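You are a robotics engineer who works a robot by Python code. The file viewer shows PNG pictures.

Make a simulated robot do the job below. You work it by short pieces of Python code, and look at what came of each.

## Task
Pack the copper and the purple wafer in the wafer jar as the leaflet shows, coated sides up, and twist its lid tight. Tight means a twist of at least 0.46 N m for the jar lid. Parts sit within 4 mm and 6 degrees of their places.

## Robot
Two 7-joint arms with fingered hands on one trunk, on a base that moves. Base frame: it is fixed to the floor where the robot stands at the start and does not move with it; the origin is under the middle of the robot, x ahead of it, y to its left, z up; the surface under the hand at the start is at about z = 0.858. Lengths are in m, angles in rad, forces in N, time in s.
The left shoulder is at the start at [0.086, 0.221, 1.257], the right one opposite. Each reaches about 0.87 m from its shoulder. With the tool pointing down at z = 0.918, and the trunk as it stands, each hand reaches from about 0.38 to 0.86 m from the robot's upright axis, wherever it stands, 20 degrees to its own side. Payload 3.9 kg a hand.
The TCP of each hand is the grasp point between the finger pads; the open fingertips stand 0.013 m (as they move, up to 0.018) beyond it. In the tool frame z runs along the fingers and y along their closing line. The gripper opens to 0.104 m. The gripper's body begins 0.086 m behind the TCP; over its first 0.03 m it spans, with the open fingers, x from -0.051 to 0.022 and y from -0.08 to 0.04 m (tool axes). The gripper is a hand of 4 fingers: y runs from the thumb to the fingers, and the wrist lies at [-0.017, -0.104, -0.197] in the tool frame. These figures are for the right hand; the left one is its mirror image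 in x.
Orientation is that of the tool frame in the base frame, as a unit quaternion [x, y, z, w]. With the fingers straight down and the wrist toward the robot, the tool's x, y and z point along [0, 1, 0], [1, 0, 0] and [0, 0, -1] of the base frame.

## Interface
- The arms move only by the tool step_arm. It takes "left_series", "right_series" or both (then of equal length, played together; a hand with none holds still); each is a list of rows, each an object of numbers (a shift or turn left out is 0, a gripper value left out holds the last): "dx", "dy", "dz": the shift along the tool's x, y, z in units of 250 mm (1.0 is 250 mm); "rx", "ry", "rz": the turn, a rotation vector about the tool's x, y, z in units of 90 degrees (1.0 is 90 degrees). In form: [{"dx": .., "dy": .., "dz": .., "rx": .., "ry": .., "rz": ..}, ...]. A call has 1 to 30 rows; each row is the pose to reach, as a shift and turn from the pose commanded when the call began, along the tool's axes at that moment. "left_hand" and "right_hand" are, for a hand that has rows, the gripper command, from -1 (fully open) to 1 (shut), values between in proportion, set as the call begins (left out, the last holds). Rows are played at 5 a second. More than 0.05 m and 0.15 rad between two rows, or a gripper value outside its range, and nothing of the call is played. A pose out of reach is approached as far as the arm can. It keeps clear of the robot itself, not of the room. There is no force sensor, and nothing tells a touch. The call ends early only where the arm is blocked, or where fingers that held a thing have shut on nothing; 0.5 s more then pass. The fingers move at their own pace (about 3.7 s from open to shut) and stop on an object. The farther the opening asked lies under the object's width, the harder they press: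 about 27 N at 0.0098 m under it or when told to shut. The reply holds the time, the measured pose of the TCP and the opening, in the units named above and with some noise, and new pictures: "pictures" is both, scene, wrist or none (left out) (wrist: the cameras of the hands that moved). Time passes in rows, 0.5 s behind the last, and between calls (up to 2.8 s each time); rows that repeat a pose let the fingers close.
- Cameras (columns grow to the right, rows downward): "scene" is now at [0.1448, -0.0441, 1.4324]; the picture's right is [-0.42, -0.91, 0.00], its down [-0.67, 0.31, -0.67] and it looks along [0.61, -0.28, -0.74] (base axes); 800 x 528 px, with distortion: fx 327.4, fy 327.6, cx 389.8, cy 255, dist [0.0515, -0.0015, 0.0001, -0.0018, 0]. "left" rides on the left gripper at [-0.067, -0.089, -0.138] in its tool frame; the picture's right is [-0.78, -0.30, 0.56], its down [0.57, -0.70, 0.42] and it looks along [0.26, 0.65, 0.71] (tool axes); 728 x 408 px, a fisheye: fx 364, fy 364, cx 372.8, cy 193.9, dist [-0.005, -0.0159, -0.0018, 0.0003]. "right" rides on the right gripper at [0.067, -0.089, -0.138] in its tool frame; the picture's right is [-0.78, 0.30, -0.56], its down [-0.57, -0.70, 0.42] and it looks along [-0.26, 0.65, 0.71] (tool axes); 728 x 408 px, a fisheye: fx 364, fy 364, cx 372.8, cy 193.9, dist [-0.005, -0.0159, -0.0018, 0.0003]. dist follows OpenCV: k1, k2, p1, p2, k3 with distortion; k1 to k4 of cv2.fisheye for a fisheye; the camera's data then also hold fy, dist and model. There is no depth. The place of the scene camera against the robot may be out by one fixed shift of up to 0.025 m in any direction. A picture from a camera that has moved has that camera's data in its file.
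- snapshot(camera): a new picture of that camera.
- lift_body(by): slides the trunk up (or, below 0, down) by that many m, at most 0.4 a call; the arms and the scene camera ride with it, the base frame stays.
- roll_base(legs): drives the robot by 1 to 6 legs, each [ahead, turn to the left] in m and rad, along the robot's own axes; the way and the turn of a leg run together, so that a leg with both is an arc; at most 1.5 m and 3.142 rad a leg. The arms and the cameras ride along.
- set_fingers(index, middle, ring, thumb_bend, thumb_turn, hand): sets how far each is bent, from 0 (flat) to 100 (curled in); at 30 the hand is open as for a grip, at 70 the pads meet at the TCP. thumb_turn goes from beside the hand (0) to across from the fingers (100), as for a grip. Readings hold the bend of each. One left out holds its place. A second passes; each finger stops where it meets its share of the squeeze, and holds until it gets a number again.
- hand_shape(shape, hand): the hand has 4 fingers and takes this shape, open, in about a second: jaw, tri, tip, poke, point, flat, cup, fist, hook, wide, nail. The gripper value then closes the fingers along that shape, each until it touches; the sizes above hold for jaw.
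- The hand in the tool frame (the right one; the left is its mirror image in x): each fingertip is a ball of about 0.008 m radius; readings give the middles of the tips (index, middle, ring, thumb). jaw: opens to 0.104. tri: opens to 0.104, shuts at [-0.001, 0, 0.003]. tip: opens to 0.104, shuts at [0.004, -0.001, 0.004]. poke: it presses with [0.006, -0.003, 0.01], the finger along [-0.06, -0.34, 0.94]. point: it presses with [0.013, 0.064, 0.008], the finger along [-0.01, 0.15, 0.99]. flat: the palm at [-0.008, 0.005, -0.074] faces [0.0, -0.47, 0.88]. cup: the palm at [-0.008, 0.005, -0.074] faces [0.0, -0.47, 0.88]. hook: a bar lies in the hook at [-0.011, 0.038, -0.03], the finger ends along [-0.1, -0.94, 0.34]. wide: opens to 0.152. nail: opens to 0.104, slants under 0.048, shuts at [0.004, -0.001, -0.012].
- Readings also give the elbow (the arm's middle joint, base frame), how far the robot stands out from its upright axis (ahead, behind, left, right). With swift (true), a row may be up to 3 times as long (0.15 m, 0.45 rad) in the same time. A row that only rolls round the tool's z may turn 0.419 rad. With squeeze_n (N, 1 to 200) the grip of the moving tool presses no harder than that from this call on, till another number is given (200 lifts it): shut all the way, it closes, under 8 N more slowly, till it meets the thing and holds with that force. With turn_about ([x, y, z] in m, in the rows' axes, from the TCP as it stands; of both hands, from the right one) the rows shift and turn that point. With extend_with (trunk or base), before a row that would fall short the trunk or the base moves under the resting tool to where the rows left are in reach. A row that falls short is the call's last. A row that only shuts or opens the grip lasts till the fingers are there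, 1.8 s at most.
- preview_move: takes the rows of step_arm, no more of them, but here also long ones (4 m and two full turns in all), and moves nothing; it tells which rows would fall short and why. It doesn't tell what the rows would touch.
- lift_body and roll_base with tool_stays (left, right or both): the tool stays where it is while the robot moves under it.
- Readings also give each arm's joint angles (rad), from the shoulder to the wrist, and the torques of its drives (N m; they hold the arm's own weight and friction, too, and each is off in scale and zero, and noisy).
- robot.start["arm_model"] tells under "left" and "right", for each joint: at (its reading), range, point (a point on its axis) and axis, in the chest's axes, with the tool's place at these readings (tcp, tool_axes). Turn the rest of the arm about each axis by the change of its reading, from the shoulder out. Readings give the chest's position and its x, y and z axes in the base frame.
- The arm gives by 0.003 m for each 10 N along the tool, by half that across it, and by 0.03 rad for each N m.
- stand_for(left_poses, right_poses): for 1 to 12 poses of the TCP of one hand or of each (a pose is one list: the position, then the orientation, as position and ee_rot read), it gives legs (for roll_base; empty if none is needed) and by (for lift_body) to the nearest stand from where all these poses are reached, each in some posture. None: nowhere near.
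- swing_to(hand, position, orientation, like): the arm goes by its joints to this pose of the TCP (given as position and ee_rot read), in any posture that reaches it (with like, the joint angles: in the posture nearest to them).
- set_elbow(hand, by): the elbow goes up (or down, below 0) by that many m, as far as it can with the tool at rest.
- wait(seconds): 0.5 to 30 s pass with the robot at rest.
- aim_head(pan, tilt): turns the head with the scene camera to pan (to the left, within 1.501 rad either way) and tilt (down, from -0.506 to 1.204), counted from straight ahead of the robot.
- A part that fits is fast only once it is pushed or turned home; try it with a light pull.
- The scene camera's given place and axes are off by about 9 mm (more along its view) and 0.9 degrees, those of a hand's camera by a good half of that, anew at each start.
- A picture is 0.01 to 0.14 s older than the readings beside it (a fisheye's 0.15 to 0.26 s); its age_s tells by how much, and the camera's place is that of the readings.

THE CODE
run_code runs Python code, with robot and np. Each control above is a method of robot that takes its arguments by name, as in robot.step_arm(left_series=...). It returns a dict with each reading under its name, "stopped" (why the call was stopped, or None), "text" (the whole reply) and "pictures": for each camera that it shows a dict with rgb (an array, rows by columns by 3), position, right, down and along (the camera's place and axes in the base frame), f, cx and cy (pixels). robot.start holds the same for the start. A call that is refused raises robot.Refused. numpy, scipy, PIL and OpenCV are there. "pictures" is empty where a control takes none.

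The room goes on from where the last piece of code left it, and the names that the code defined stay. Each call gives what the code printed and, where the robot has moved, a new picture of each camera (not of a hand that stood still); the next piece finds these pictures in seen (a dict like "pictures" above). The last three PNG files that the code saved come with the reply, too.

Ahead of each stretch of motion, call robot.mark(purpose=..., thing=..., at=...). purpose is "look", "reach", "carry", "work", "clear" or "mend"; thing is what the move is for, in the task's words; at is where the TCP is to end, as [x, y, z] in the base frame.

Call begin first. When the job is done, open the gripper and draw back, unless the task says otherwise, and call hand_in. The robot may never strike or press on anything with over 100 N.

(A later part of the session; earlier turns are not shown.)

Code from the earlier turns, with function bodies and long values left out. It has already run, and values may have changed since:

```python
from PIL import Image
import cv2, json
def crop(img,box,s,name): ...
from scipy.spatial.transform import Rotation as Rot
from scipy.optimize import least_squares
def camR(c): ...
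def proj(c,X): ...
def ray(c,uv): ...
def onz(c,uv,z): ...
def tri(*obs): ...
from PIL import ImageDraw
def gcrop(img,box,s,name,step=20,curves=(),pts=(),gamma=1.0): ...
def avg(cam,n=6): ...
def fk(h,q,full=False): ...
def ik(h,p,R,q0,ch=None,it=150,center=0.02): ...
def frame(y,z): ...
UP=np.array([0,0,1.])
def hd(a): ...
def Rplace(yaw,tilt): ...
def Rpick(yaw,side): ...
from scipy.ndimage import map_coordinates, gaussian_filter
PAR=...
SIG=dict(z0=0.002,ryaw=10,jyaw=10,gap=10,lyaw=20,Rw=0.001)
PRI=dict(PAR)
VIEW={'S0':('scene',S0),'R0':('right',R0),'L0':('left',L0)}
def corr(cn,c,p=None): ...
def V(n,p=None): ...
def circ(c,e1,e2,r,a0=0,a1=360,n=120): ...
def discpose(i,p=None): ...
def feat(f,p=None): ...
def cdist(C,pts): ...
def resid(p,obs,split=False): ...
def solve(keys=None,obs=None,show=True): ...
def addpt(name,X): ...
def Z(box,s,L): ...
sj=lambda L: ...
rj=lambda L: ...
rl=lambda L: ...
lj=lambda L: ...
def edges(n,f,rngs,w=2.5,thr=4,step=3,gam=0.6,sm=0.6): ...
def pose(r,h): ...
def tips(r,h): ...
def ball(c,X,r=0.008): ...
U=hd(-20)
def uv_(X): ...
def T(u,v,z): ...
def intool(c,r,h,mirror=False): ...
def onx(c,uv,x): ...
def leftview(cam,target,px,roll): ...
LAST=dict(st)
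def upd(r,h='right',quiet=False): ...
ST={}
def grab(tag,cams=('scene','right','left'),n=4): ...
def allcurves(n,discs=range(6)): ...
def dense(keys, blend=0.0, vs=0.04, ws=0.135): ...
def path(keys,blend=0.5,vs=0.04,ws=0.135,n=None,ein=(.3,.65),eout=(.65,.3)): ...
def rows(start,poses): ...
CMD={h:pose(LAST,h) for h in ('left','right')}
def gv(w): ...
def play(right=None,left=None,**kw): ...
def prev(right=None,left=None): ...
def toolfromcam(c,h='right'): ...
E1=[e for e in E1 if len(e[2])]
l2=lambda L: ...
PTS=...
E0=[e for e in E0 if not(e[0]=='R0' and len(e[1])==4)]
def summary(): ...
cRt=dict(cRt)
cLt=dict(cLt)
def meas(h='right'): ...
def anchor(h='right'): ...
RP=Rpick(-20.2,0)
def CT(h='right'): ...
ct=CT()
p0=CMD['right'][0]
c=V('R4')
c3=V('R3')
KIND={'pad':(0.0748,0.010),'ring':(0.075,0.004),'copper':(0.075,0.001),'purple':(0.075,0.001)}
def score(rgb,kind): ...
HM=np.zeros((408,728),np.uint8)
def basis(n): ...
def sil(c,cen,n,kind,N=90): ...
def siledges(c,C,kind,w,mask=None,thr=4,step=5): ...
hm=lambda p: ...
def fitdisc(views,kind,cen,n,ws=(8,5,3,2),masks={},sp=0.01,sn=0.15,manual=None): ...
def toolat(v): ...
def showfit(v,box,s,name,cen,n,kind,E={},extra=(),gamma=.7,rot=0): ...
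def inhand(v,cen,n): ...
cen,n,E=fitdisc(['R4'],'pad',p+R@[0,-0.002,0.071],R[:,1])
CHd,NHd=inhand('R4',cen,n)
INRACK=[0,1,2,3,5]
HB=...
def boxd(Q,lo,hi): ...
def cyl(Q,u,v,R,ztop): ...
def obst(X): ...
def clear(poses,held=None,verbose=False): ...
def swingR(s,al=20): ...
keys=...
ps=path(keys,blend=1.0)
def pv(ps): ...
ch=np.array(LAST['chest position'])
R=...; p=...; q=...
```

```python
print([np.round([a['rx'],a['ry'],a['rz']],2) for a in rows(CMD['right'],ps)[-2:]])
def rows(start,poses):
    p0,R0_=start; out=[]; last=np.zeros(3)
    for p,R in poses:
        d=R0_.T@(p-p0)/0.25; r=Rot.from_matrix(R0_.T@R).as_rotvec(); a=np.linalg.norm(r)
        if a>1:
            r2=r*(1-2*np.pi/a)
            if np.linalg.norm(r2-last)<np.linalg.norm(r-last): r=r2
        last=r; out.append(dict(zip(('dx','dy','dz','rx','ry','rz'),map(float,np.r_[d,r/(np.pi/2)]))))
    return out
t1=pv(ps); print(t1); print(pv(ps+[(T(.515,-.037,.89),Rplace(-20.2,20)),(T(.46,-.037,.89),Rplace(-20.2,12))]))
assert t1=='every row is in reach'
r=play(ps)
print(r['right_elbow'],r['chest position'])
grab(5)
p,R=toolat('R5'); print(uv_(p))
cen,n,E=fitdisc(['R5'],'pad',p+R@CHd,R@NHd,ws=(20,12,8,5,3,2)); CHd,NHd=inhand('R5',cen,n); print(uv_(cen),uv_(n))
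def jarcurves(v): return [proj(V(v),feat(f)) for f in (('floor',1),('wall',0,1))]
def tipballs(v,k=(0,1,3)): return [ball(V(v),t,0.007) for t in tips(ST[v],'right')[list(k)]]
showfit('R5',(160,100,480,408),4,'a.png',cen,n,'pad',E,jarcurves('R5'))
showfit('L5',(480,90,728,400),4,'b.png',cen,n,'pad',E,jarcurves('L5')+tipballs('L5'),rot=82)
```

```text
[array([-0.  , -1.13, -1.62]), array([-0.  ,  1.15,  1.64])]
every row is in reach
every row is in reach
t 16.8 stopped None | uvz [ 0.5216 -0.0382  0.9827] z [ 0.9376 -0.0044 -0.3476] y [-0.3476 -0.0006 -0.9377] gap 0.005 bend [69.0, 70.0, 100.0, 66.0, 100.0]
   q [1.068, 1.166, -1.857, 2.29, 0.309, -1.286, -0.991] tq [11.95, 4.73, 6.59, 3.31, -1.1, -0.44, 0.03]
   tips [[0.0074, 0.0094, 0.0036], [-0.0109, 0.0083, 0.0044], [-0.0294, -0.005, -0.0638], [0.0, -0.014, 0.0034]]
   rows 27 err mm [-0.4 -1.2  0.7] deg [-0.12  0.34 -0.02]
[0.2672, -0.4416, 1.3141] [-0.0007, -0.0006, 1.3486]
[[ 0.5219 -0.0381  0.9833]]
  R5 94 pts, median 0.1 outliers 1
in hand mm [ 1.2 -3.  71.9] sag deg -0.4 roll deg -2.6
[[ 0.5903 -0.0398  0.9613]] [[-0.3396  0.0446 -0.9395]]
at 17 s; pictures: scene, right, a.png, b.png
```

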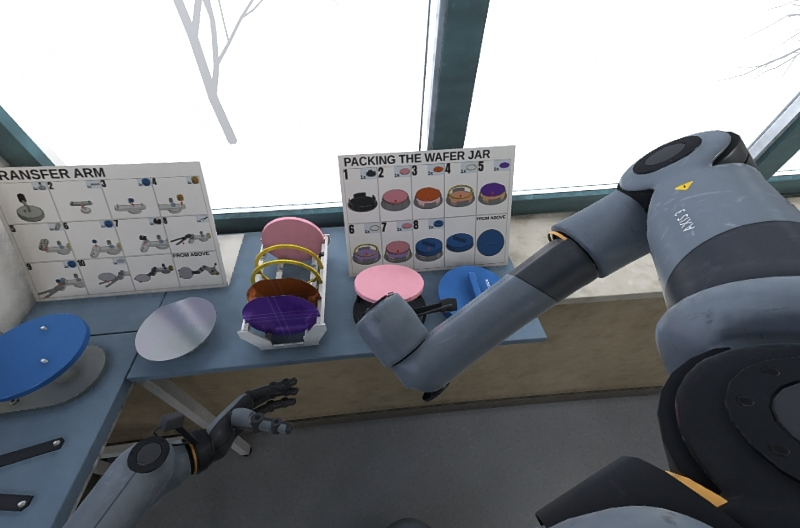

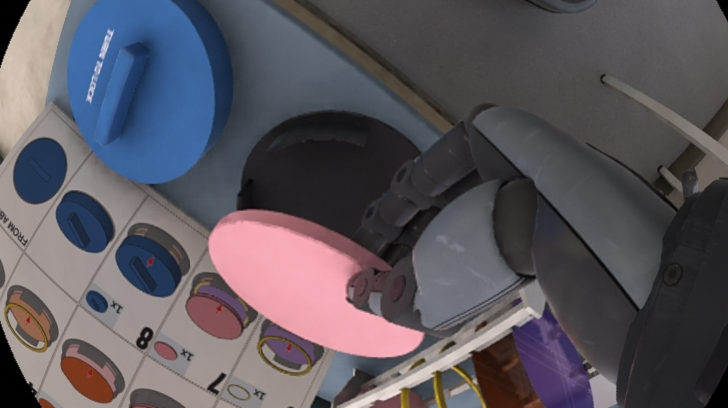

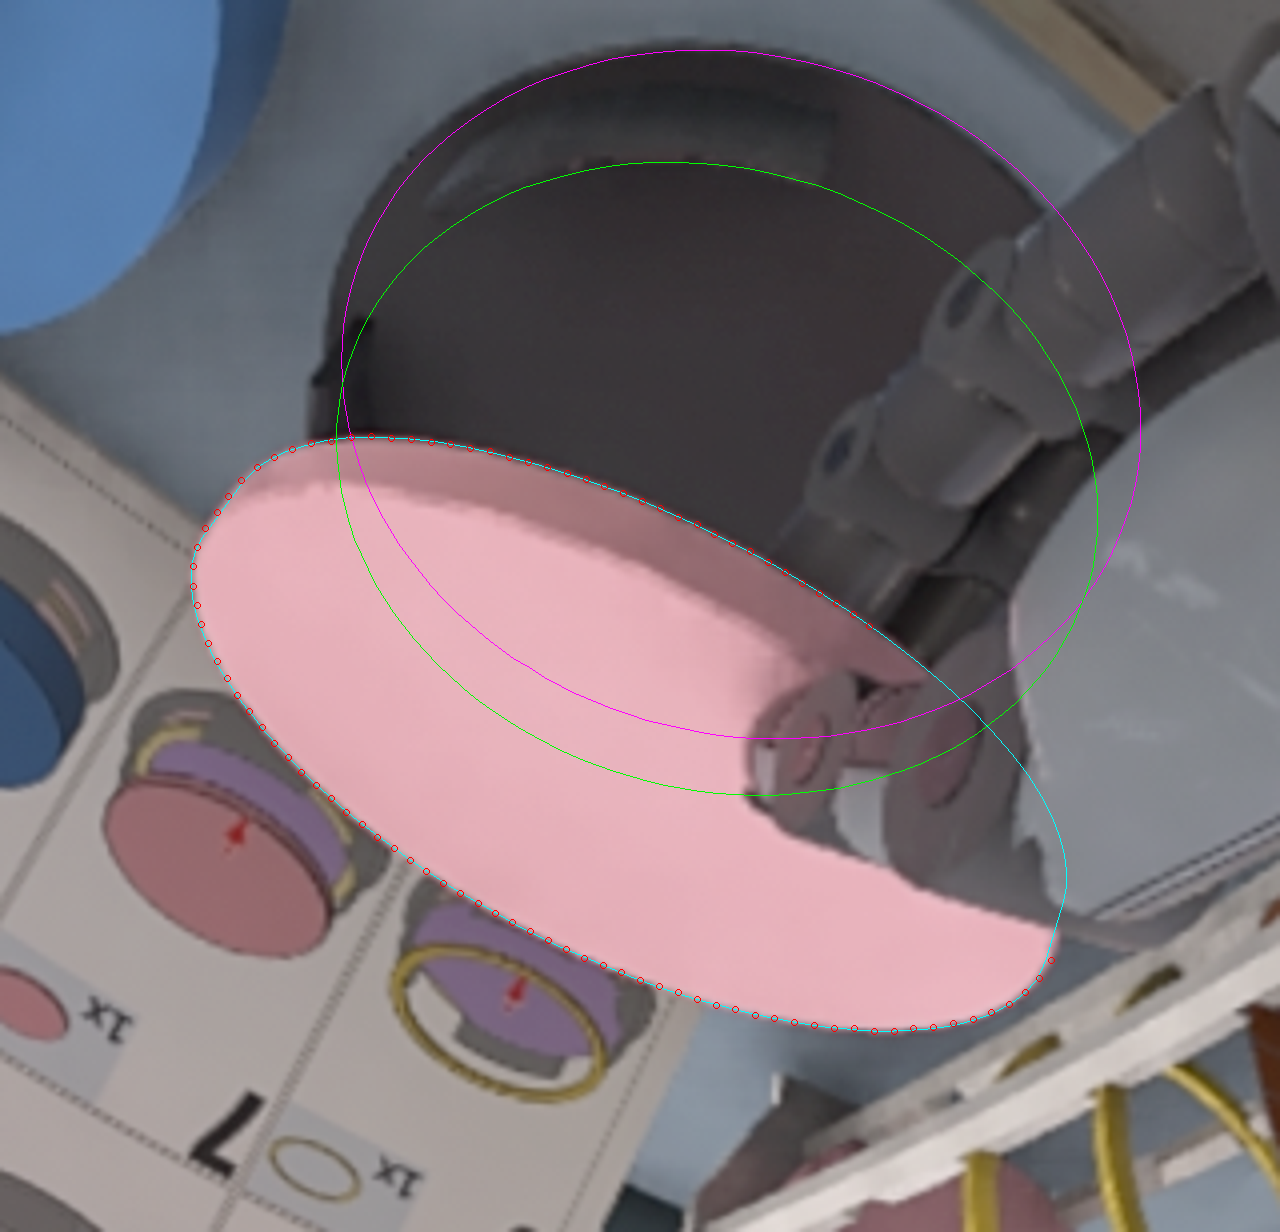

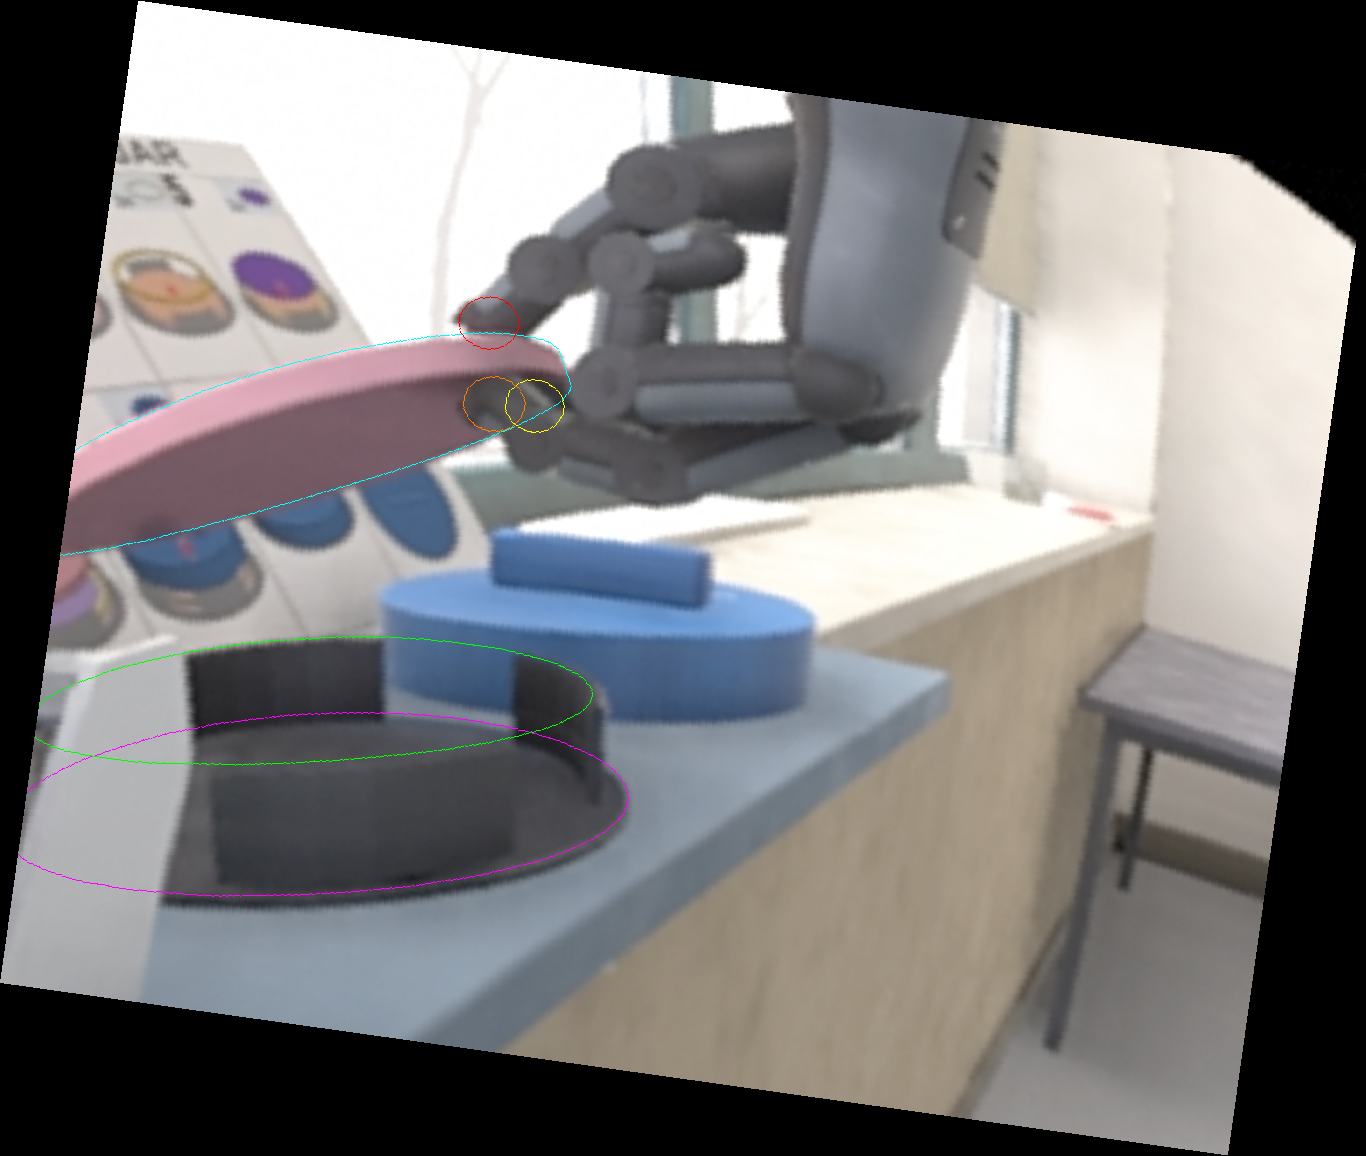

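```python
def heldf(p,tag,kind,v):
    cen=np.array([p[tag+a] for a in 'xyz']); n0=HN[tag]; e1,e2=basis(n0); n=n0+e1*p[tag+'a']+e2*p[tag+'b']; n/=np.linalg.norm(n)
    R,t=KIND[kind]
    if kind=='pad': R,t=p['Rp'],p['tp']
    e1,e2=basis(n); C=circ(cen,e1,e2,R); cam=VIEW[v][1]['position']
    s=-np.sign((cam-cen)@n)*np.sign(((cam-C)*(C-cen)).sum(1)); return C+np.outer(s,n)*t/2
HN={}
def addheld(tag,kind,cen,n,E):
    addpt(tag,cen); HN[tag]=n.copy()
    for a in 'ab': PAR[tag+a]=PRI[tag+a]=0.; SIG[tag+a]=0.2
    return [(v,(heldf,tag,kind,v),E[v],1.2) for v in E if len(E[v])]
E5={'R5':E['R5'],'L5':siledges(V('L5'),sil(V('L5'),cen,n,'pad'),'pad',2.5,lambda p:p[1]<105 or (p[1]>195 and p[0]<655),step=4),'S5':siledges(V('S5'),sil(V('S5'),cen,n,'pad'),'pad',2.5,lambda p:p[1]>295,step=4)}
print({k:len(v) for k,v in E5.items()})
E2=addheld('h5_','pad',cen,n,E5)
E2+=[edges('R5',('floor',0),[(185,275)],w=5),edges('R5',('lid',1),[(-60,30),(90,190)],w=5,step=4),edges('R5',('lid',0),[(70,180)],w=5,step=4)]
# ring edges by hand, from the close view
r2=lambda L:Z((120,160),4,L)
E1=[e for e in E1 if not(e[1][0]=='disc' and e[1][1] in(2,3) and not(e[0]=='R2' and e[1]==('disc',3,1)))]
E0=[e for e in E0 if not(e[1][0]=='disc' and e[1][1] in(2,3) and (len(e[1])==4 or e[1][2]==-1 or e[0]=='S0'))]
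PAR['tr']=PRI['tr']=0.004; SIG['tr']=0.0002; PAR['Rri']=PRI['Rri']=0.066
OBS=E0+E1+E2+PTS
used=lambda:[k for k in PAR if not(k[0] in 'SRL' and '_' in k and k.split('_')[0] not in set(o[0] for o in OBS))]
solve(used()); summary()
for o,r in zip(OBS,resid(PAR,OBS,True)): 
    if np.sqrt((r**2).mean())>0.6 or o[0][1]=='5': print(o[0],o[1][-3:],len(r),r.mean().round(2),r.std().round(2))
print({k:round(PAR[k],4) for k in PAR if k[:3] in('R5_','R2_','L5_')})
cen=np.array([PAR['h5_'+a] for a in 'xyz']); e1,e2=basis(HN['h5_']); n=HN['h5_']+e1*PAR['h5_a']+e2*PAR['h5_b']; n/=np.linalg.norm(n)
print(uv_(cen),uv_(n)); CHd,NHd=inhand('R5',cen,n)
def rect(v,target,name,fov=0.22,size=(1300,900),curves=(),gamma=.7,up=UP):
    c=V(v); d=target-c['position']; dist=np.linalg.norm(d); F=frame(-up,d); f=size[0]/fov*dist
    vc=dict(position=c['position'],right=F[:,0],down=F[:,1],along=F[:,2],f=f,fy=f,cx=size[0]/2,cy=size[1]/2,dist=np.zeros(5),model='radial')
    xx,yy=np.meshgrid(np.arange(size[0]),np.arange(size[1])); D=np.c_[(xx.ravel()-vc['cx'])/f,(yy.ravel()-vc['cy'])/f,np.ones(xx.size)]@F.T
    m=proj(c,c['position']+D).reshape(size[1],size[0],2).astype(np.float32)
    img=cv2.remap((255*(c['rgb']/255.)**gamma).astype(np.uint8),m[...,0],m[...,1],cv2.INTER_CUBIC); im=Image.fromarray(img); dr=ImageDraw.Draw(im)
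    cols=[(0,255,255),(255,0,255),(0,255,0),(255,255,0),(255,128,0),(255,0,0),(255,255,255)]
    for i,C in enumerate(curves): dr.line([tuple(a) for a in proj(vc,C)],fill=cols[i%7])
    im.save(name); return vc
p,R=toolat('R5')
g=[p+np.array([[-.019,y,-.08],[-.019,y,.02]])@R.T for y in np.arange(0,.051,.01)]+[p+np.array([[-.019,0,z],[-.019,.05,z]])@R.T for z in np.arange(-.08,.021,.01)]
vc=rect('L5',p+R@[0,.01,-.02],'a.png',0.14,curves=g)
c=V('R5'); gcrop(c['rgb'],(50,0,450,300),3.5,'b.png',0,[proj(c,feat(f)) for f in (('floor',0),('wall',0,1),('wall',1,1),('wall',1,0),('lid',0),('lid',1))],gamma=.5)
```

```text
{'R5': 94, 'L5': 51, 'S5': 29}
cost 85.1 n 1680
z0 0.8588(0.0006); rx 0.5702(0.0008); ry -0.0091(0.0005); ryaw -20.2640(0.1191); pitch 0.0440(0.0002); Rw 0.0749(0.0002); Rp 0.0746(0.0003); Rr 0.0743(0.0007); Rri 0.0660(0.0300); tp 0.0095(0.0002); tr 0.0040(0.0002); jx 0.5392(0.0006); jy -0.2372(0.0004); Rf 0.0875(0.0002); tf 0.0027(0.0006); Ri 0.0769(0.0005); tw 0.0023(0.0007); hw 0.0322(0.0009); jyaw -20.2421(0.2550); gap 18.1687(0.2258); lx 0.4767(0.0006); ly -0.4293(0.0007); Rl 0.0844(0.0004); hl 0.0322(0.0006); lyaw -20.3596(1.2447); bl 0.0430(0.0011); bw 0.0075(0.0009); bh 0.0223(0.0016); dz0 0.9454(0.0007); du0 0.0002(0.0004); dv0 -0.0001(0.0003); ln0 0.6179(0.1985); dz1 0.9441(0.0009); du1 -0.0002(0.0003); dv1 -0.0002(0.0003); ln1 -0.2720(0.2451); dz2 0.9465(0.0016); du2 -0.0000(0.0004); dv2 0.0001(0.0004); ln2 -0.6305(0.8713); dz3 0.9468(0.0013); du3 -0.0002(0.0004); dv3 0.0001(0.0003); ln3 -0.7122(0.4857); dz4 0.9455(0.0009); du4 0.0003(0.0004); dv4 -0.0000(0.0003); ln4 0.1093(0.2723); dz5 0.9459(0.0011); du5 -0.0001(0.0004); dv5 0.0001(0.0003); ln5 -0.0953(0.5502); scene0 0.0078(0.0027); scene1 0.0001(0.0023); scene2 0.0072(0.0015); scene3 0.0051(0.0033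); scene4 0.0046(0.0038); scene5 0.0119(0.0018); right0 0.0002(0.0007); right1 0.0002(0.0009); right2 -0.0010(0.0011); right3 -0.0005(0.0025); right4 0.0032(0.0022); right5 -0.0024(0.0016); left0 -0.0042(0.0009); left1 -0.0027(0.0011); left2 0.0014(0.0010); left3 -0.0051(0.0021); left4 0.0112(0.0022); left5 -0.0039(0.0022)
jar [[ 0.5878 -0.0384  0.    ]] lid [[ 0.5947 -0.2404  0.    ]]
disc tops
 [[0.5399 0.1864 1.0202]
 [0.5824 0.1861 1.019 ]
 [0.6262 0.1861 1.0208]
 [0.6699 0.1859 1.021 ]
 [0.7154 0.1856 1.0201]
 [0.7588 0.1855 1.0205]]
L0 ('disc', 0, 1) 45 -0.03 0.69
R0 ('disc', 1, 1) 14 0.12 0.68
L0 ('floor', 1) 15 0.24 0.61
R2 ('disc', 4, -1) 22 0.24 0.69
R2 ('disc', 5, 1) 24 -0.09 0.76
R2 ('disc', 4, -1) 21 -0.07 0.64
R1 ('disc', 0, 1) 38 0.22 0.66
R1 ('disc', 1, 1) 41 -0.03 0.63
R5 ('h5_', 'pad', 'R5') 94 0.01 0.27
L5 ('h5_', 'pad', 'L5') 51 0.17 0.38
S5 ('h5_', 'pad', 'S5') 29 -0.02 0.17
R5 ('floor', 0) 28 0.06 0.42
R5 ('lid', 1) 24 0.05 0.12
R5 ('lid', 0) 10 -0.23 0.19
S0 (-1, 0, 0) 2 0.06 0.6
L2 (1, 1, 0) 2 -0.13 0.67
L2 (1, 1, 0) 2 -0.52 0.38
{'R2_0': np.float64(-0.0002), 'R2_1': np.float64(-0.0004), 'R2_2': np.float64(0.0), 'R2_3': np.float64(0.001), 'R2_4': np.float64(-0.0006), 'R2_5': np.float64(-0.0), 'R5_0': np.float64(0.0003), 'R5_1': np.float64(0.0002), 'R5_2': np.float64(0.0001), 'R5_3': np.float64(-0.0007), 'R5_4': np.float64(0.0011), 'R5_5': np.float64(0.0011), 'L5_0': np.float64(-0.0001), 'L5_1': np.float64(0.0002), 'L5_2': np.float64(0.0002), 'L5_3': np.float64(-0.0005), 'L5_4': np.float64(-0.0002), 'L5_5': np.float64(0.0002)}
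[[ 0.5896 -0.0379  0.9611]] [[-0.3407  0.0491 -0.9389]]
in hand mm [-0.7 -2.6 71.2] sag deg -0.3 roll deg -2.8
at 17 s; pictures: a.png, b.png
```

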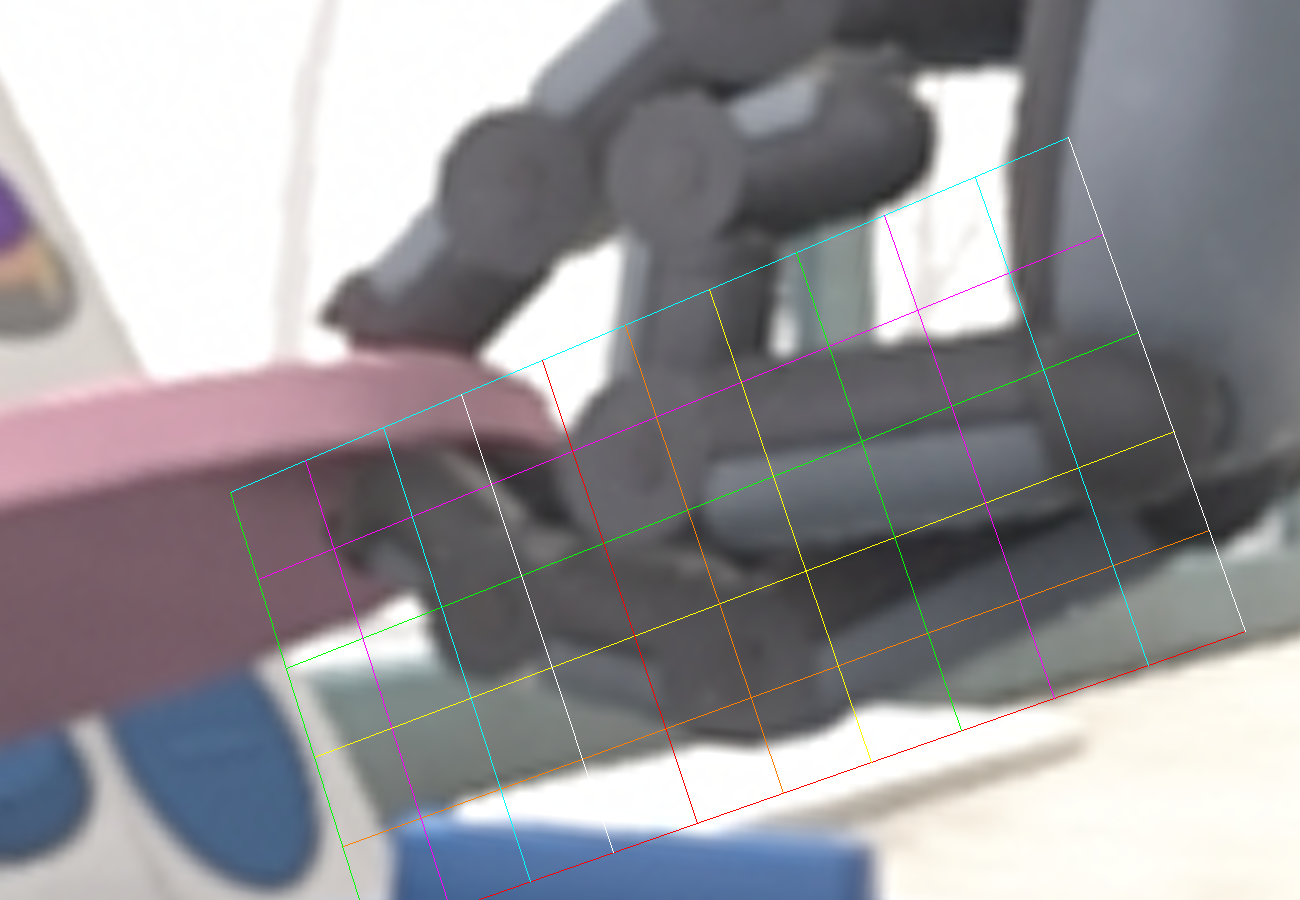

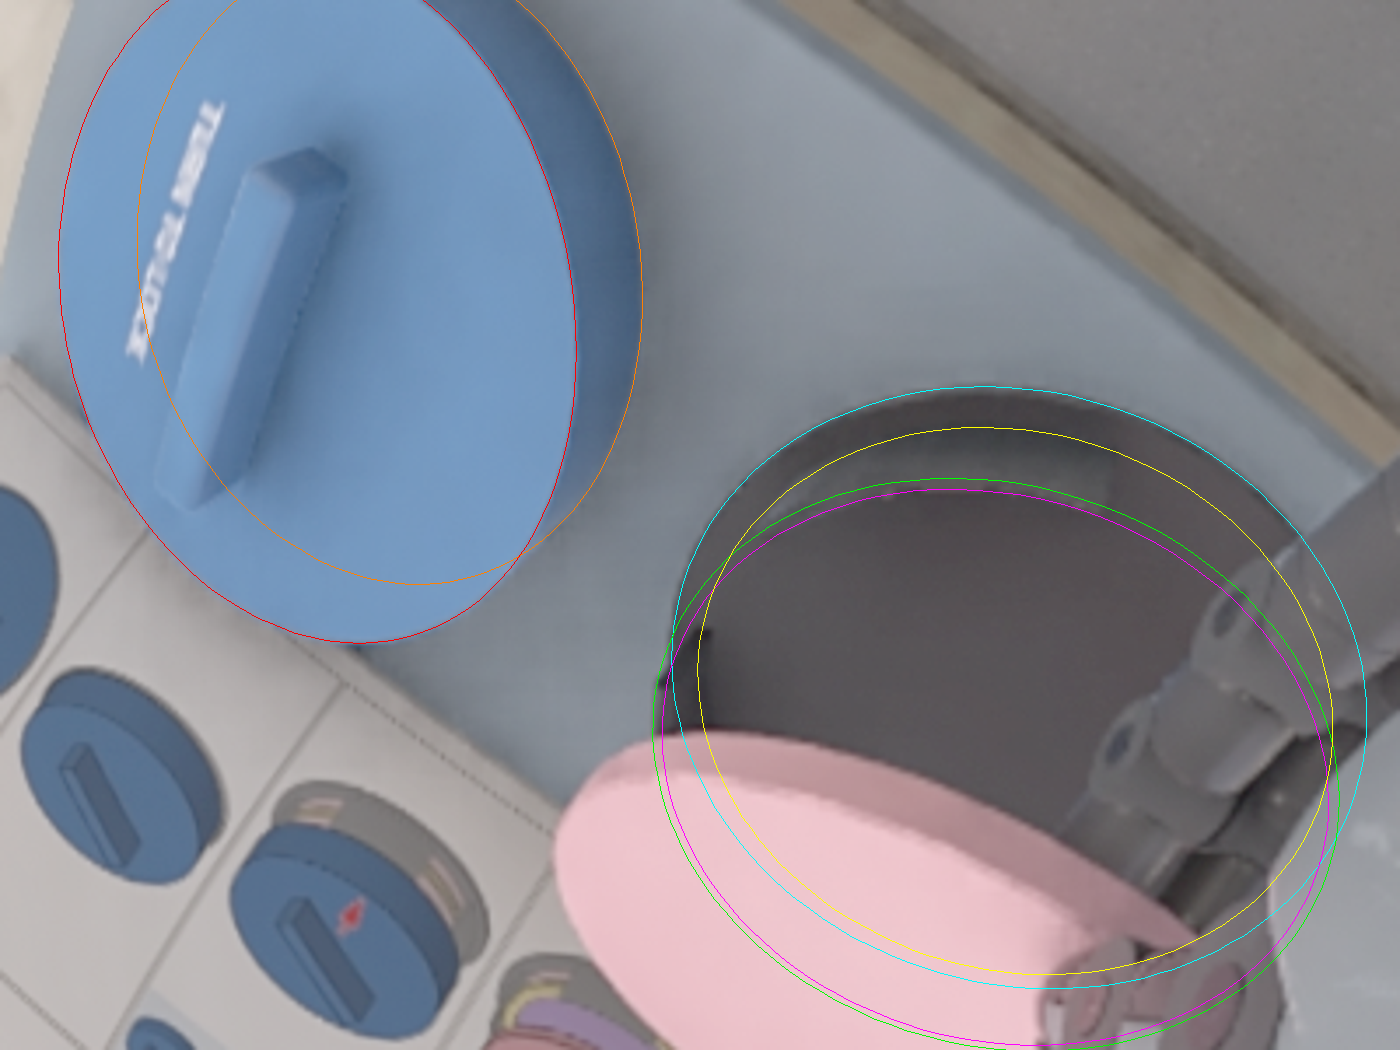

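```python
JU,JV=uv_([PAR['jx'],PAR['jy'],0])[0,:2]; ZF=PAR['z0']+PAR['tf']; ZW=PAR['z0']+PAR['hw']; KIND['pad']=(0.0746,0.0096)
print('table edge',uv_(onz(V('R5'),Z((50,0),3.5,[(800,70),(1100,300),(1330,495)]),PAR['z0'])),uv_(onz(V('S0'),sj([(200,729),(700,683)]),PAR['z0'])))
UE=0.4835
FING=np.array([[x,y,z,r] for x in (-.011,.008) for y,z,r in ((.0088,.004,.0065),(.0155,-.0003,.0065),(.022,-.0045,.0067),(.0283,-.017,.0075),(.0345,-.029,.010))])
def fingclear(p,R,stack):
    Q=uv_(p+FING[:,:3]@R.T); r=FING[:,3]
    return {'table':round(1000*(boxd(Q,(UE,-1,.84),(1,1,PAR['z0']))-r).min(),1),'plate':round(1000*(cyl(Q,JU,JV,.0875,ZF)-r).min(),1),'stack':round(1000*(cyl(Q,JU,JV,.076,stack)-r).min(),1)}
def placepose(kind,ch_,nh,th,zfoot,dl=0.,dv=0.):
    Rr,t=KIND[kind]; D=frame(nh,[0,0,1]); Dw=Rplace(-20.2,th); R=Dw@D.T
    foot=ch_+D@[0,t/2,Rr]
    return T(JU+Rr+dl,JV+dv,zfoot)-R@foot,R
anchor()
end=placepose('pad',CHd,NHd,14,ZF+0.0005,-0.0015); print(uv_(end[0]),fingclear(*end,ZF))
mid=placepose('pad',CHd,NHd,17,ZF+0.028,-0.004)
r=play(path([CMD['right'],mid,end],vs=0.015,blend=.5,ein=(.5,),eout=(.7,.45,.2)))
def look(tag,kind,free=False,ws=(5,3,2),c0=None):
    global cen,n,E
    grab(tag); Rv,Lv,Sv='R%s'%tag,'L%s'%tag,'S%s'%tag; p,R=toolat(Rv); print('tool',uv_(p)[0],fingclear(p,R,STACK))
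    if c0 is None: c0=(p+R@CHd,R@NHd) if not free else (T(JU,JV,STACK+KIND[kind][1]/2),-UP)
    cen,n,E=fitdisc([Rv],kind,*c0,ws=ws); n=n*np.sign(-n[2]); res=inhand(Rv,cen,n)
    D=frame(n,U); Rr,t=KIND[kind]
    print('centre off jar mm',((uv_(cen)[0]-[JU,JV,STACK])*1000).round(1),'tilt,roll',np.degrees(np.arcsin(-uv_(n)[0,:2])).round(1),'foot',((uv_(cen+D@[0,t/2,Rr])[0]-[JU+Rr,JV,STACK])*1000).round(1),'near',((uv_(cen+D@[0,t/2,-Rr])[0]-[JU-Rr,JV,STACK])*1000).round(1))
    showfit(Rv,(160,130,480,408),4,'a.png',cen,n,kind,E,jarcurves(Rv),gamma=.6)
    e1,e2=basis(n); rect(Lv,T(.54,JV,.89),'b.png',0.2,(1300,800),[circ(cen+n*s*t/2,e1,e2,Rr) for s in (-1,1)][:1+(t>.002)],gamma=.6)
    return res
STACK=ZF
look(6,'pad')
```

```text
table edge [[ 0.488  -0.1658  0.8588]
 [ 0.4892 -0.0863  0.8588]
 [ 0.4907 -0.0214  0.8588]] [[ 0.4846  0.0222  0.8588]
 [ 0.4849 -0.1188  0.8588]]
anchor [ 0.5218 -0.0381  0.9831] shift mm [-0.2 -1.1  1.1] deg [-0.15  0.26 -0.22]
[[ 0.5199 -0.0388  0.8995]] {'table': np.float64(3.8), 'plate': np.float64(7.3), 'stack': np.float64(10.7)}
t 18.9 stopped None | uvz [ 0.5198 -0.0385  0.9   ] z [ 0.9694 -0.0034 -0.2456] y [-0.2455 -0.0476 -0.9682] gap 0.005 bend [69.0, 69.0, 100.0, 66.0, 100.0]
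   q [0.922, 0.953, -1.937, 1.998, 0.077, -1.295, -0.883] tq [11.8, 5.32, 5.97, 4.12, -0.99, -0.53, 0.0]
   tips [[0.0074, 0.0094, 0.0036], [-0.0109, 0.0083, 0.0044], [-0.0294, -0.005, -0.0638], [0.0, -0.014, 0.0034]]
   rows 8 err mm [-0.1  0.2  0.5] deg [ 0.03  0.22 -0.01]
tool [ 0.52   -0.0379  0.8983] {'table': np.float64(2.8), 'plate': np.float64(6.3), 'stack': np.float64(9.6)}
  R6 95 pts, median 0.1 outliers 0
in hand mm [-0. -3. 71.] sag deg -0.7 roll deg -2.6
centre off jar mm [ 1.8  0.3 22.2] tilt,roll [13.6  0.1] foot [ 1.8  0.3 17.4] near [ 1.8  0.3 17.4]
at 19 s; pictures: scene, right, a.png, b.png
```

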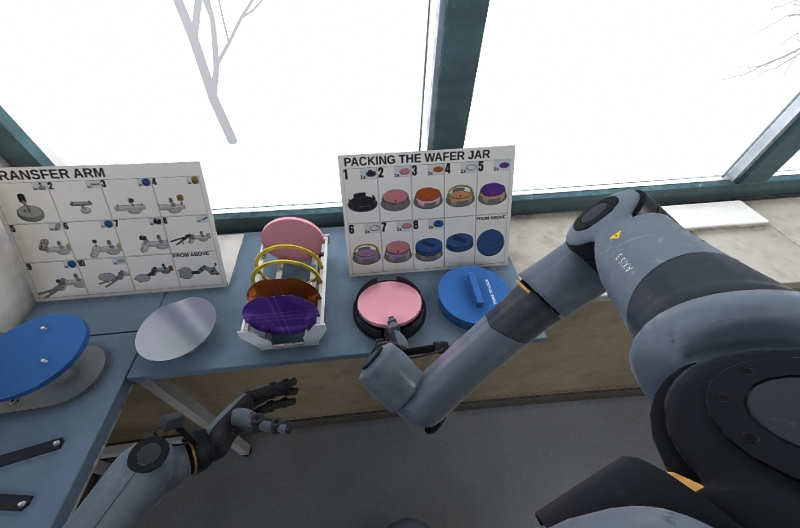

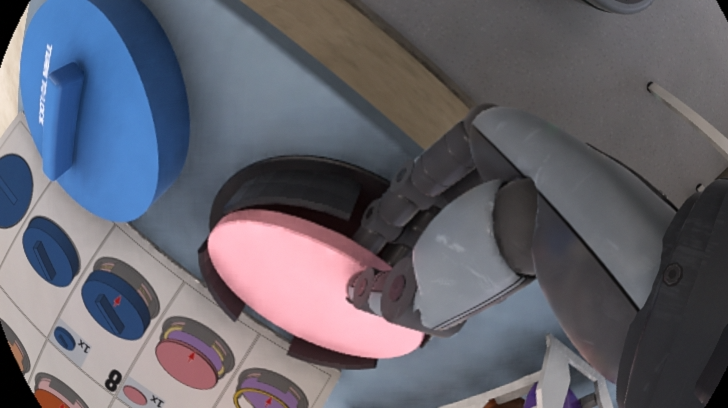

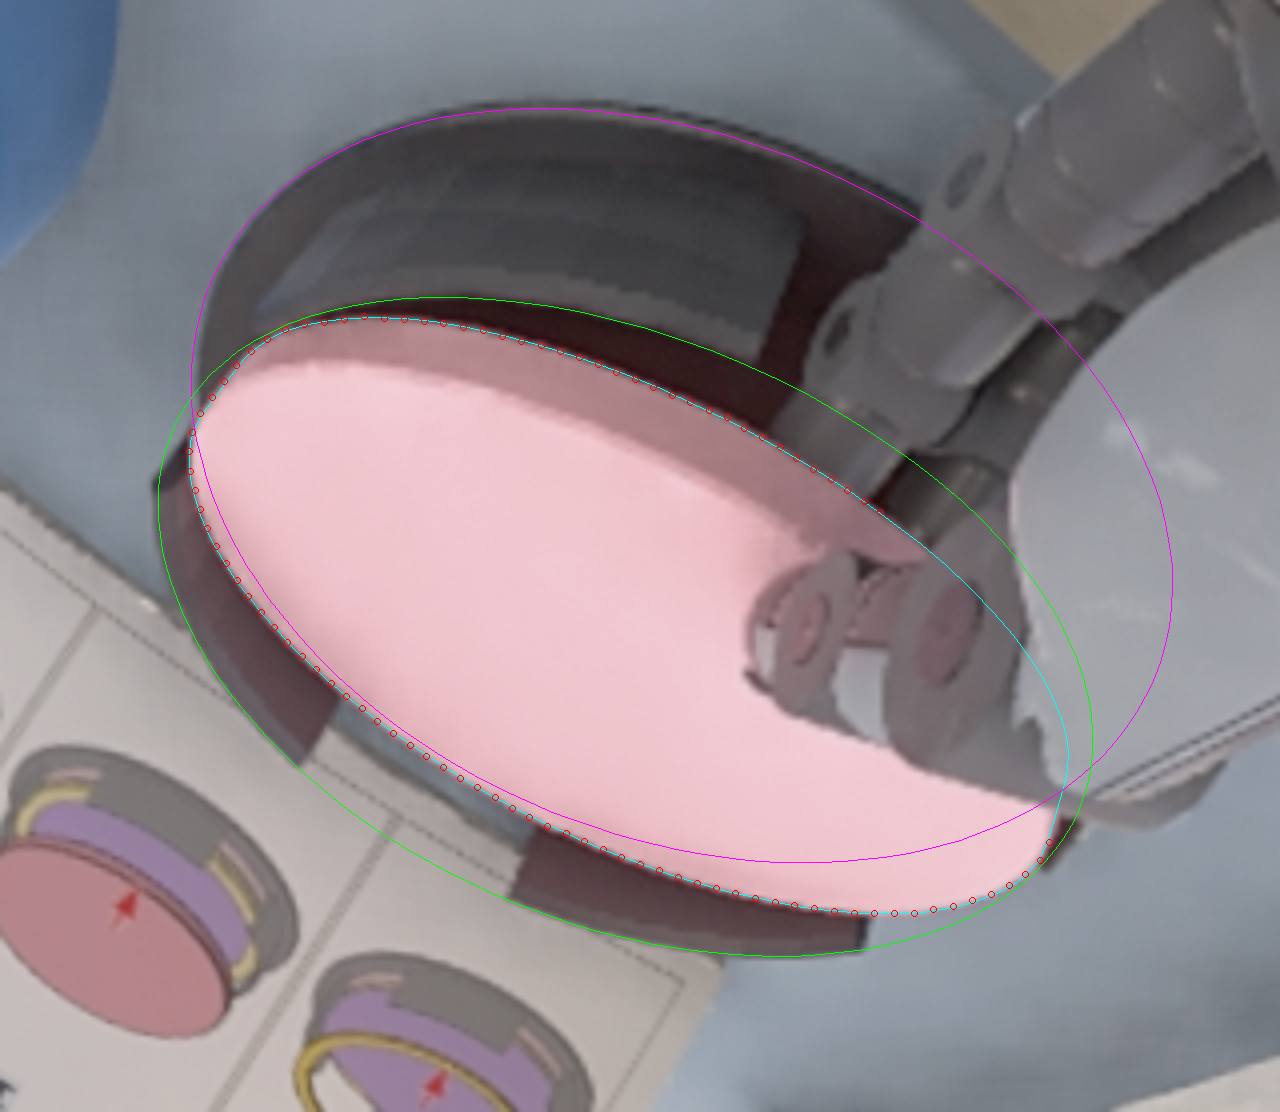

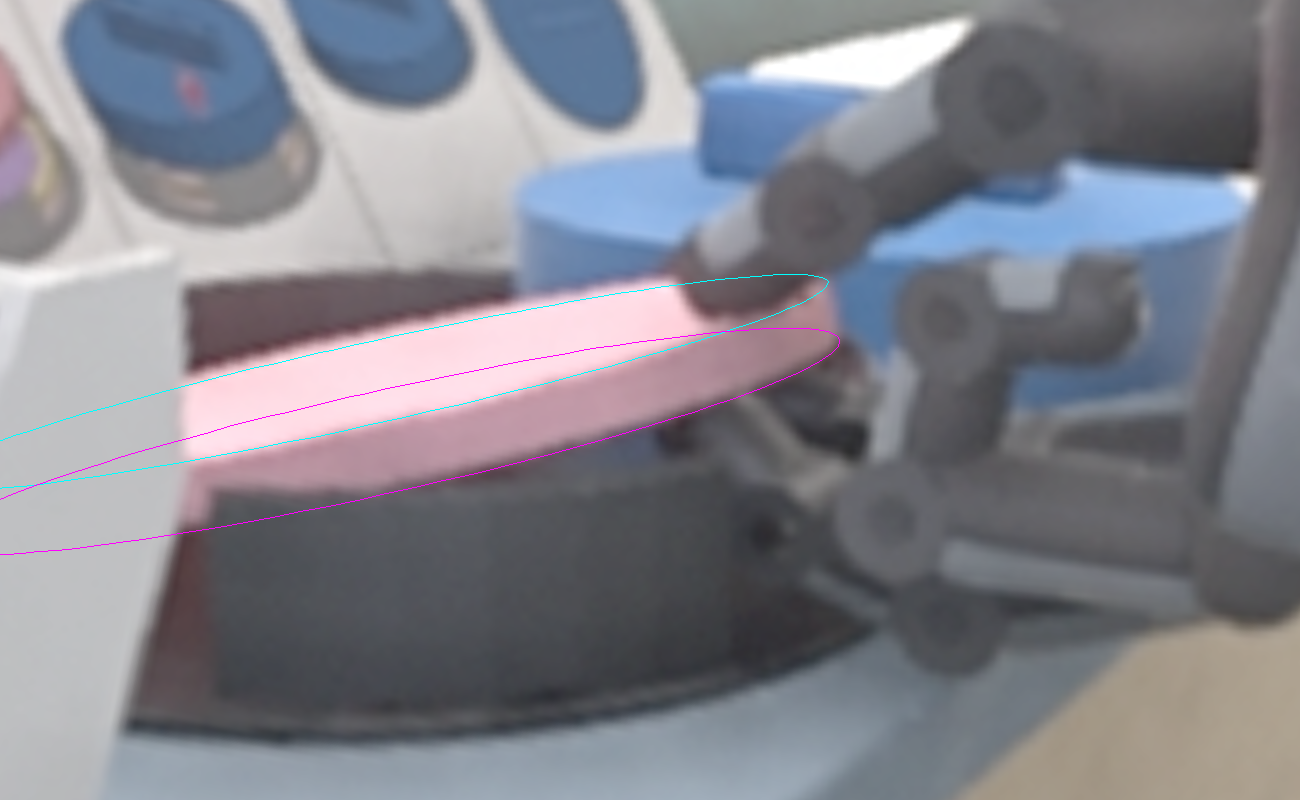

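```python
def framey(y,z):
    y=np.array(y,float); y/=np.linalg.norm(y); z=np.array(z,float); z=z-y*(y@z); z/=np.linalg.norm(z); return np.array([np.cross(y,z),y,z]).T
UE=0.4845
def placepose(kind,ch_,nh,th,zfoot,dl=0.,dv=0.):
    Rr,t=KIND[kind]; D=framey(nh,[0,0,1]); Dw=Rplace(-20.2,th); R=Dw@D.T
    return T(JU+Rr+dl,JV+dv,zfoot)-R@(ch_+D@[0,t/2,Rr]),R
def report(kind,cen,n):
    D=framey(n,U); Rr,t=KIND[kind]
    print('centre off jar mm',((uv_(cen)[0]-[JU,JV,STACK])*1000).round(1),'tilt,roll',np.degrees(np.arcsin(-uv_(n)[0,:2])).round(1),'foot',((uv_(cen+D@[0,t/2,Rr])[0]-[JU+Rr,JV,STACK])*1000).round(1),'near',((uv_(cen+D@[0,t/2,-Rr])[0]-[JU-Rr,JV,STACK])*1000).round(1))
def look(tag,kind,free=False,ws=(5,3,2),c0=None,zc=.89):
    global cen,n,E
    grab(tag); Rv,Lv,Sv='R%s'%tag,'L%s'%tag,'S%s'%tag; p,R=toolat(Rv); print('tool',uv_(p)[0],fingclear(p,R,STACK))
    if c0 is None: c0=(p+R@CHd,R@NHd) if not free else (T(JU,JV,STACK+KIND[kind][1]/2),-UP)
    cen,n,E=fitdisc([Rv],kind,*c0,ws=ws); n=n*np.sign(-n[2]); res=inhand(Rv,cen,n); report(kind,cen,n); Rr,t=KIND[kind]
    showfit(Rv,(150,120,470,408),4,'a.png',cen,n,kind,E,jarcurves(Rv),gamma=.6)
    e1,e2=basis(n); rect(Lv,T(.54,JV,zc),'b.png',0.2,(1300,800),[circ(cen+n*s*t/2,e1,e2,Rr) for s in (-1,1)][:1+(t>.002)],gamma=.6)
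    return res
TIP=np.array([-.0015,.0088,.004])
def tippose(base,du,dz,da):
    p,R=base; R2=Rot.from_rotvec(hd(69.8)*np.radians(da)).as_matrix()@R
    return p+R@TIP+U*du+UP*dz-R2@TIP,R2
r=upd(robot.set_fingers(thumb_bend=56,hand='right'))
b=CMD['right']
keys=[b,tippose(b,-.004,-.0102,13),tippose(b,-.010,-.0115,17),tippose(b,-.024,-.0115,19)]
ps=path(keys,vs=0.004,ws=0.06,blend=.5,ein=(.5,),eout=())
for p,R in ps: print(uv_(p)[0],fingclear(p-UP*.0005,R,STACK))
```

```text
t 19.8 stopped None | uvz [ 0.52   -0.0385  0.9003] z [ 0.9689 -0.0016 -0.2476] y [-0.2474 -0.0482 -0.9677] gap 0.023 bend [69.0, 69.0, 100.0, 60.0, 100.0]
   q [0.922, 0.955, -1.936, 2.0, 0.079, -1.295, -0.883] tq [11.49, 4.91, 5.84, 3.9, -1.09, -0.55, 0.04]
   tips [[0.008, 0.0082, 0.0038], [-0.0109, 0.0083, 0.0044], [-0.0294, -0.005, -0.0638], [-0.0016, -0.0277, 0.0027]]
[ 0.5197 -0.0388  0.8982] {'table': np.float64(3.2), 'plate': np.float64(6.5), 'stack': np.float64(9.3)}
[ 0.5192 -0.0388  0.8955] {'table': np.float64(3.4), 'plate': np.float64(6.3), 'stack': np.float64(7.8)}
[ 0.5187 -0.0388  0.8929] {'table': np.float64(3.8), 'plate': np.float64(5.1), 'stack': np.float64(6.7)}
[ 0.5179 -0.0388  0.8904] {'table': np.float64(4.6), 'plate': np.float64(3.4), 'stack': np.float64(6.3)}
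[ 0.515  -0.0388  0.8887] {'table': np.float64(5.1), 'plate': np.float64(2.6), 'stack': np.float64(7.5)}
[ 0.511  -0.0388  0.8881] {'table': np.float64(5.2), 'plate': np.float64(3.8), 'stack': np.float64(9.4)}
[ 0.5071 -0.0388  0.8881] {'table': np.float64(5.3), 'plate': np.float64(6.3), 'stack': np.float64(10.9)}
[ 0.5031 -0.0388  0.8881] {'table': np.float64(5.5), 'plate': np.float64(7.8), 'stack': np.float64(12.9)}
[ 0.4991 -0.0388  0.8881] {'table': np.float64(5.7), 'plate': np.float64(9.9), 'stack': np.float64(15.4)}
at 20 s; pictures: scene, right
```

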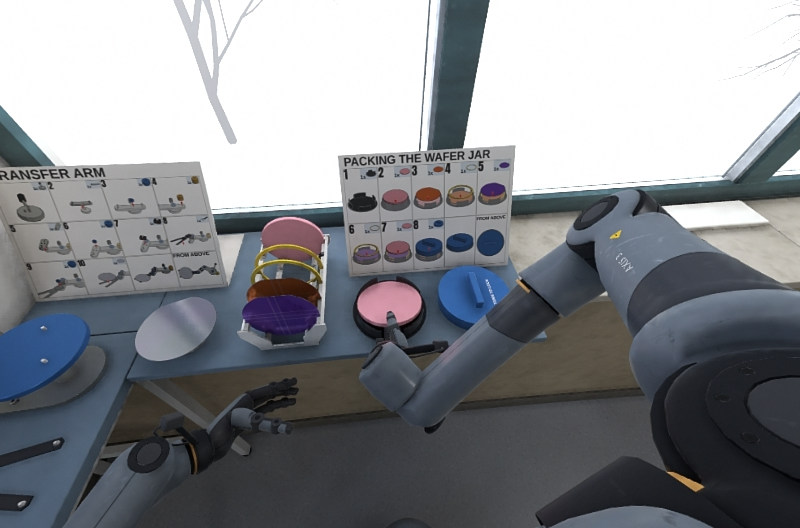

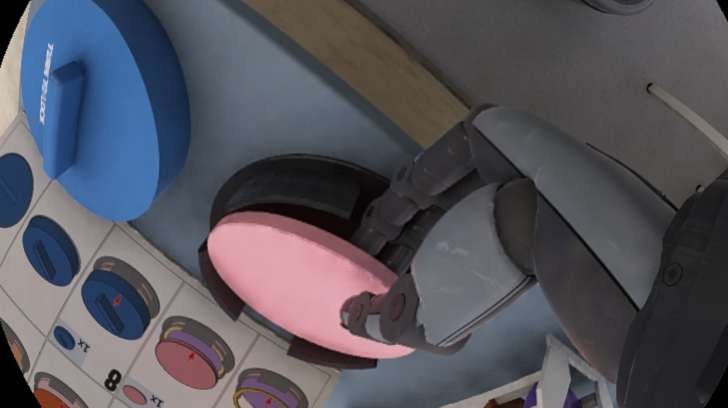

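```python
robot.mark(purpose='clear',thing='first pink pad',at=list(map(float,ps[-1][0])))
r=play(ps)
look(7,'pad',free=True,ws=(8,5,3,2))
c=V('S7'); gcrop(c['rgb'],(340,265,440,355),9,'c.png',0,[sil(c,cen,n,'pad')],gamma=.6)
```

```text
t 22.0 stopped None | uvz [ 0.4994 -0.0391  0.8875] z [ 0.8353  0.0003 -0.5498] y [-0.5491 -0.0474 -0.8344] gap 0.023 bend [69.0, 69.0, 100.0, 60.0, 100.0]
   q [1.007, 1.037, -1.89, 2.096, 0.469, -1.11, -1.08] tq [12.61, 5.29, 6.49, 3.61, -0.87, -0.33, 0.02]
   tips [[0.008, 0.0082, 0.0038], [-0.0109, 0.0083, 0.0044], [-0.0294, -0.005, -0.0638], [-0.0026, -0.0274, 0.0033]]
   rows 9 err mm [ 0.3 -0.3 -0.6] deg [0.09 0.35 0.16]
tool [ 0.4996 -0.0377  0.8887] {'table': np.float64(6.9), 'plate': np.float64(10.9), 'stack': np.float64(16.1)}
  R7 57 pts, median 0.11 outliers 0
in hand mm [  2.9 -30.2  86.7] sag deg -33.4 roll deg -3.7
centre off jar mm [ 0.9 -0.8  5. ] tilt,roll [-0.1 -0.9] foot [ 0.9 -0.7  0.3] near [ 0.9 -0.7  0. ]
at 22 s; pictures: scene, right, a.png, b.png, c.png
```

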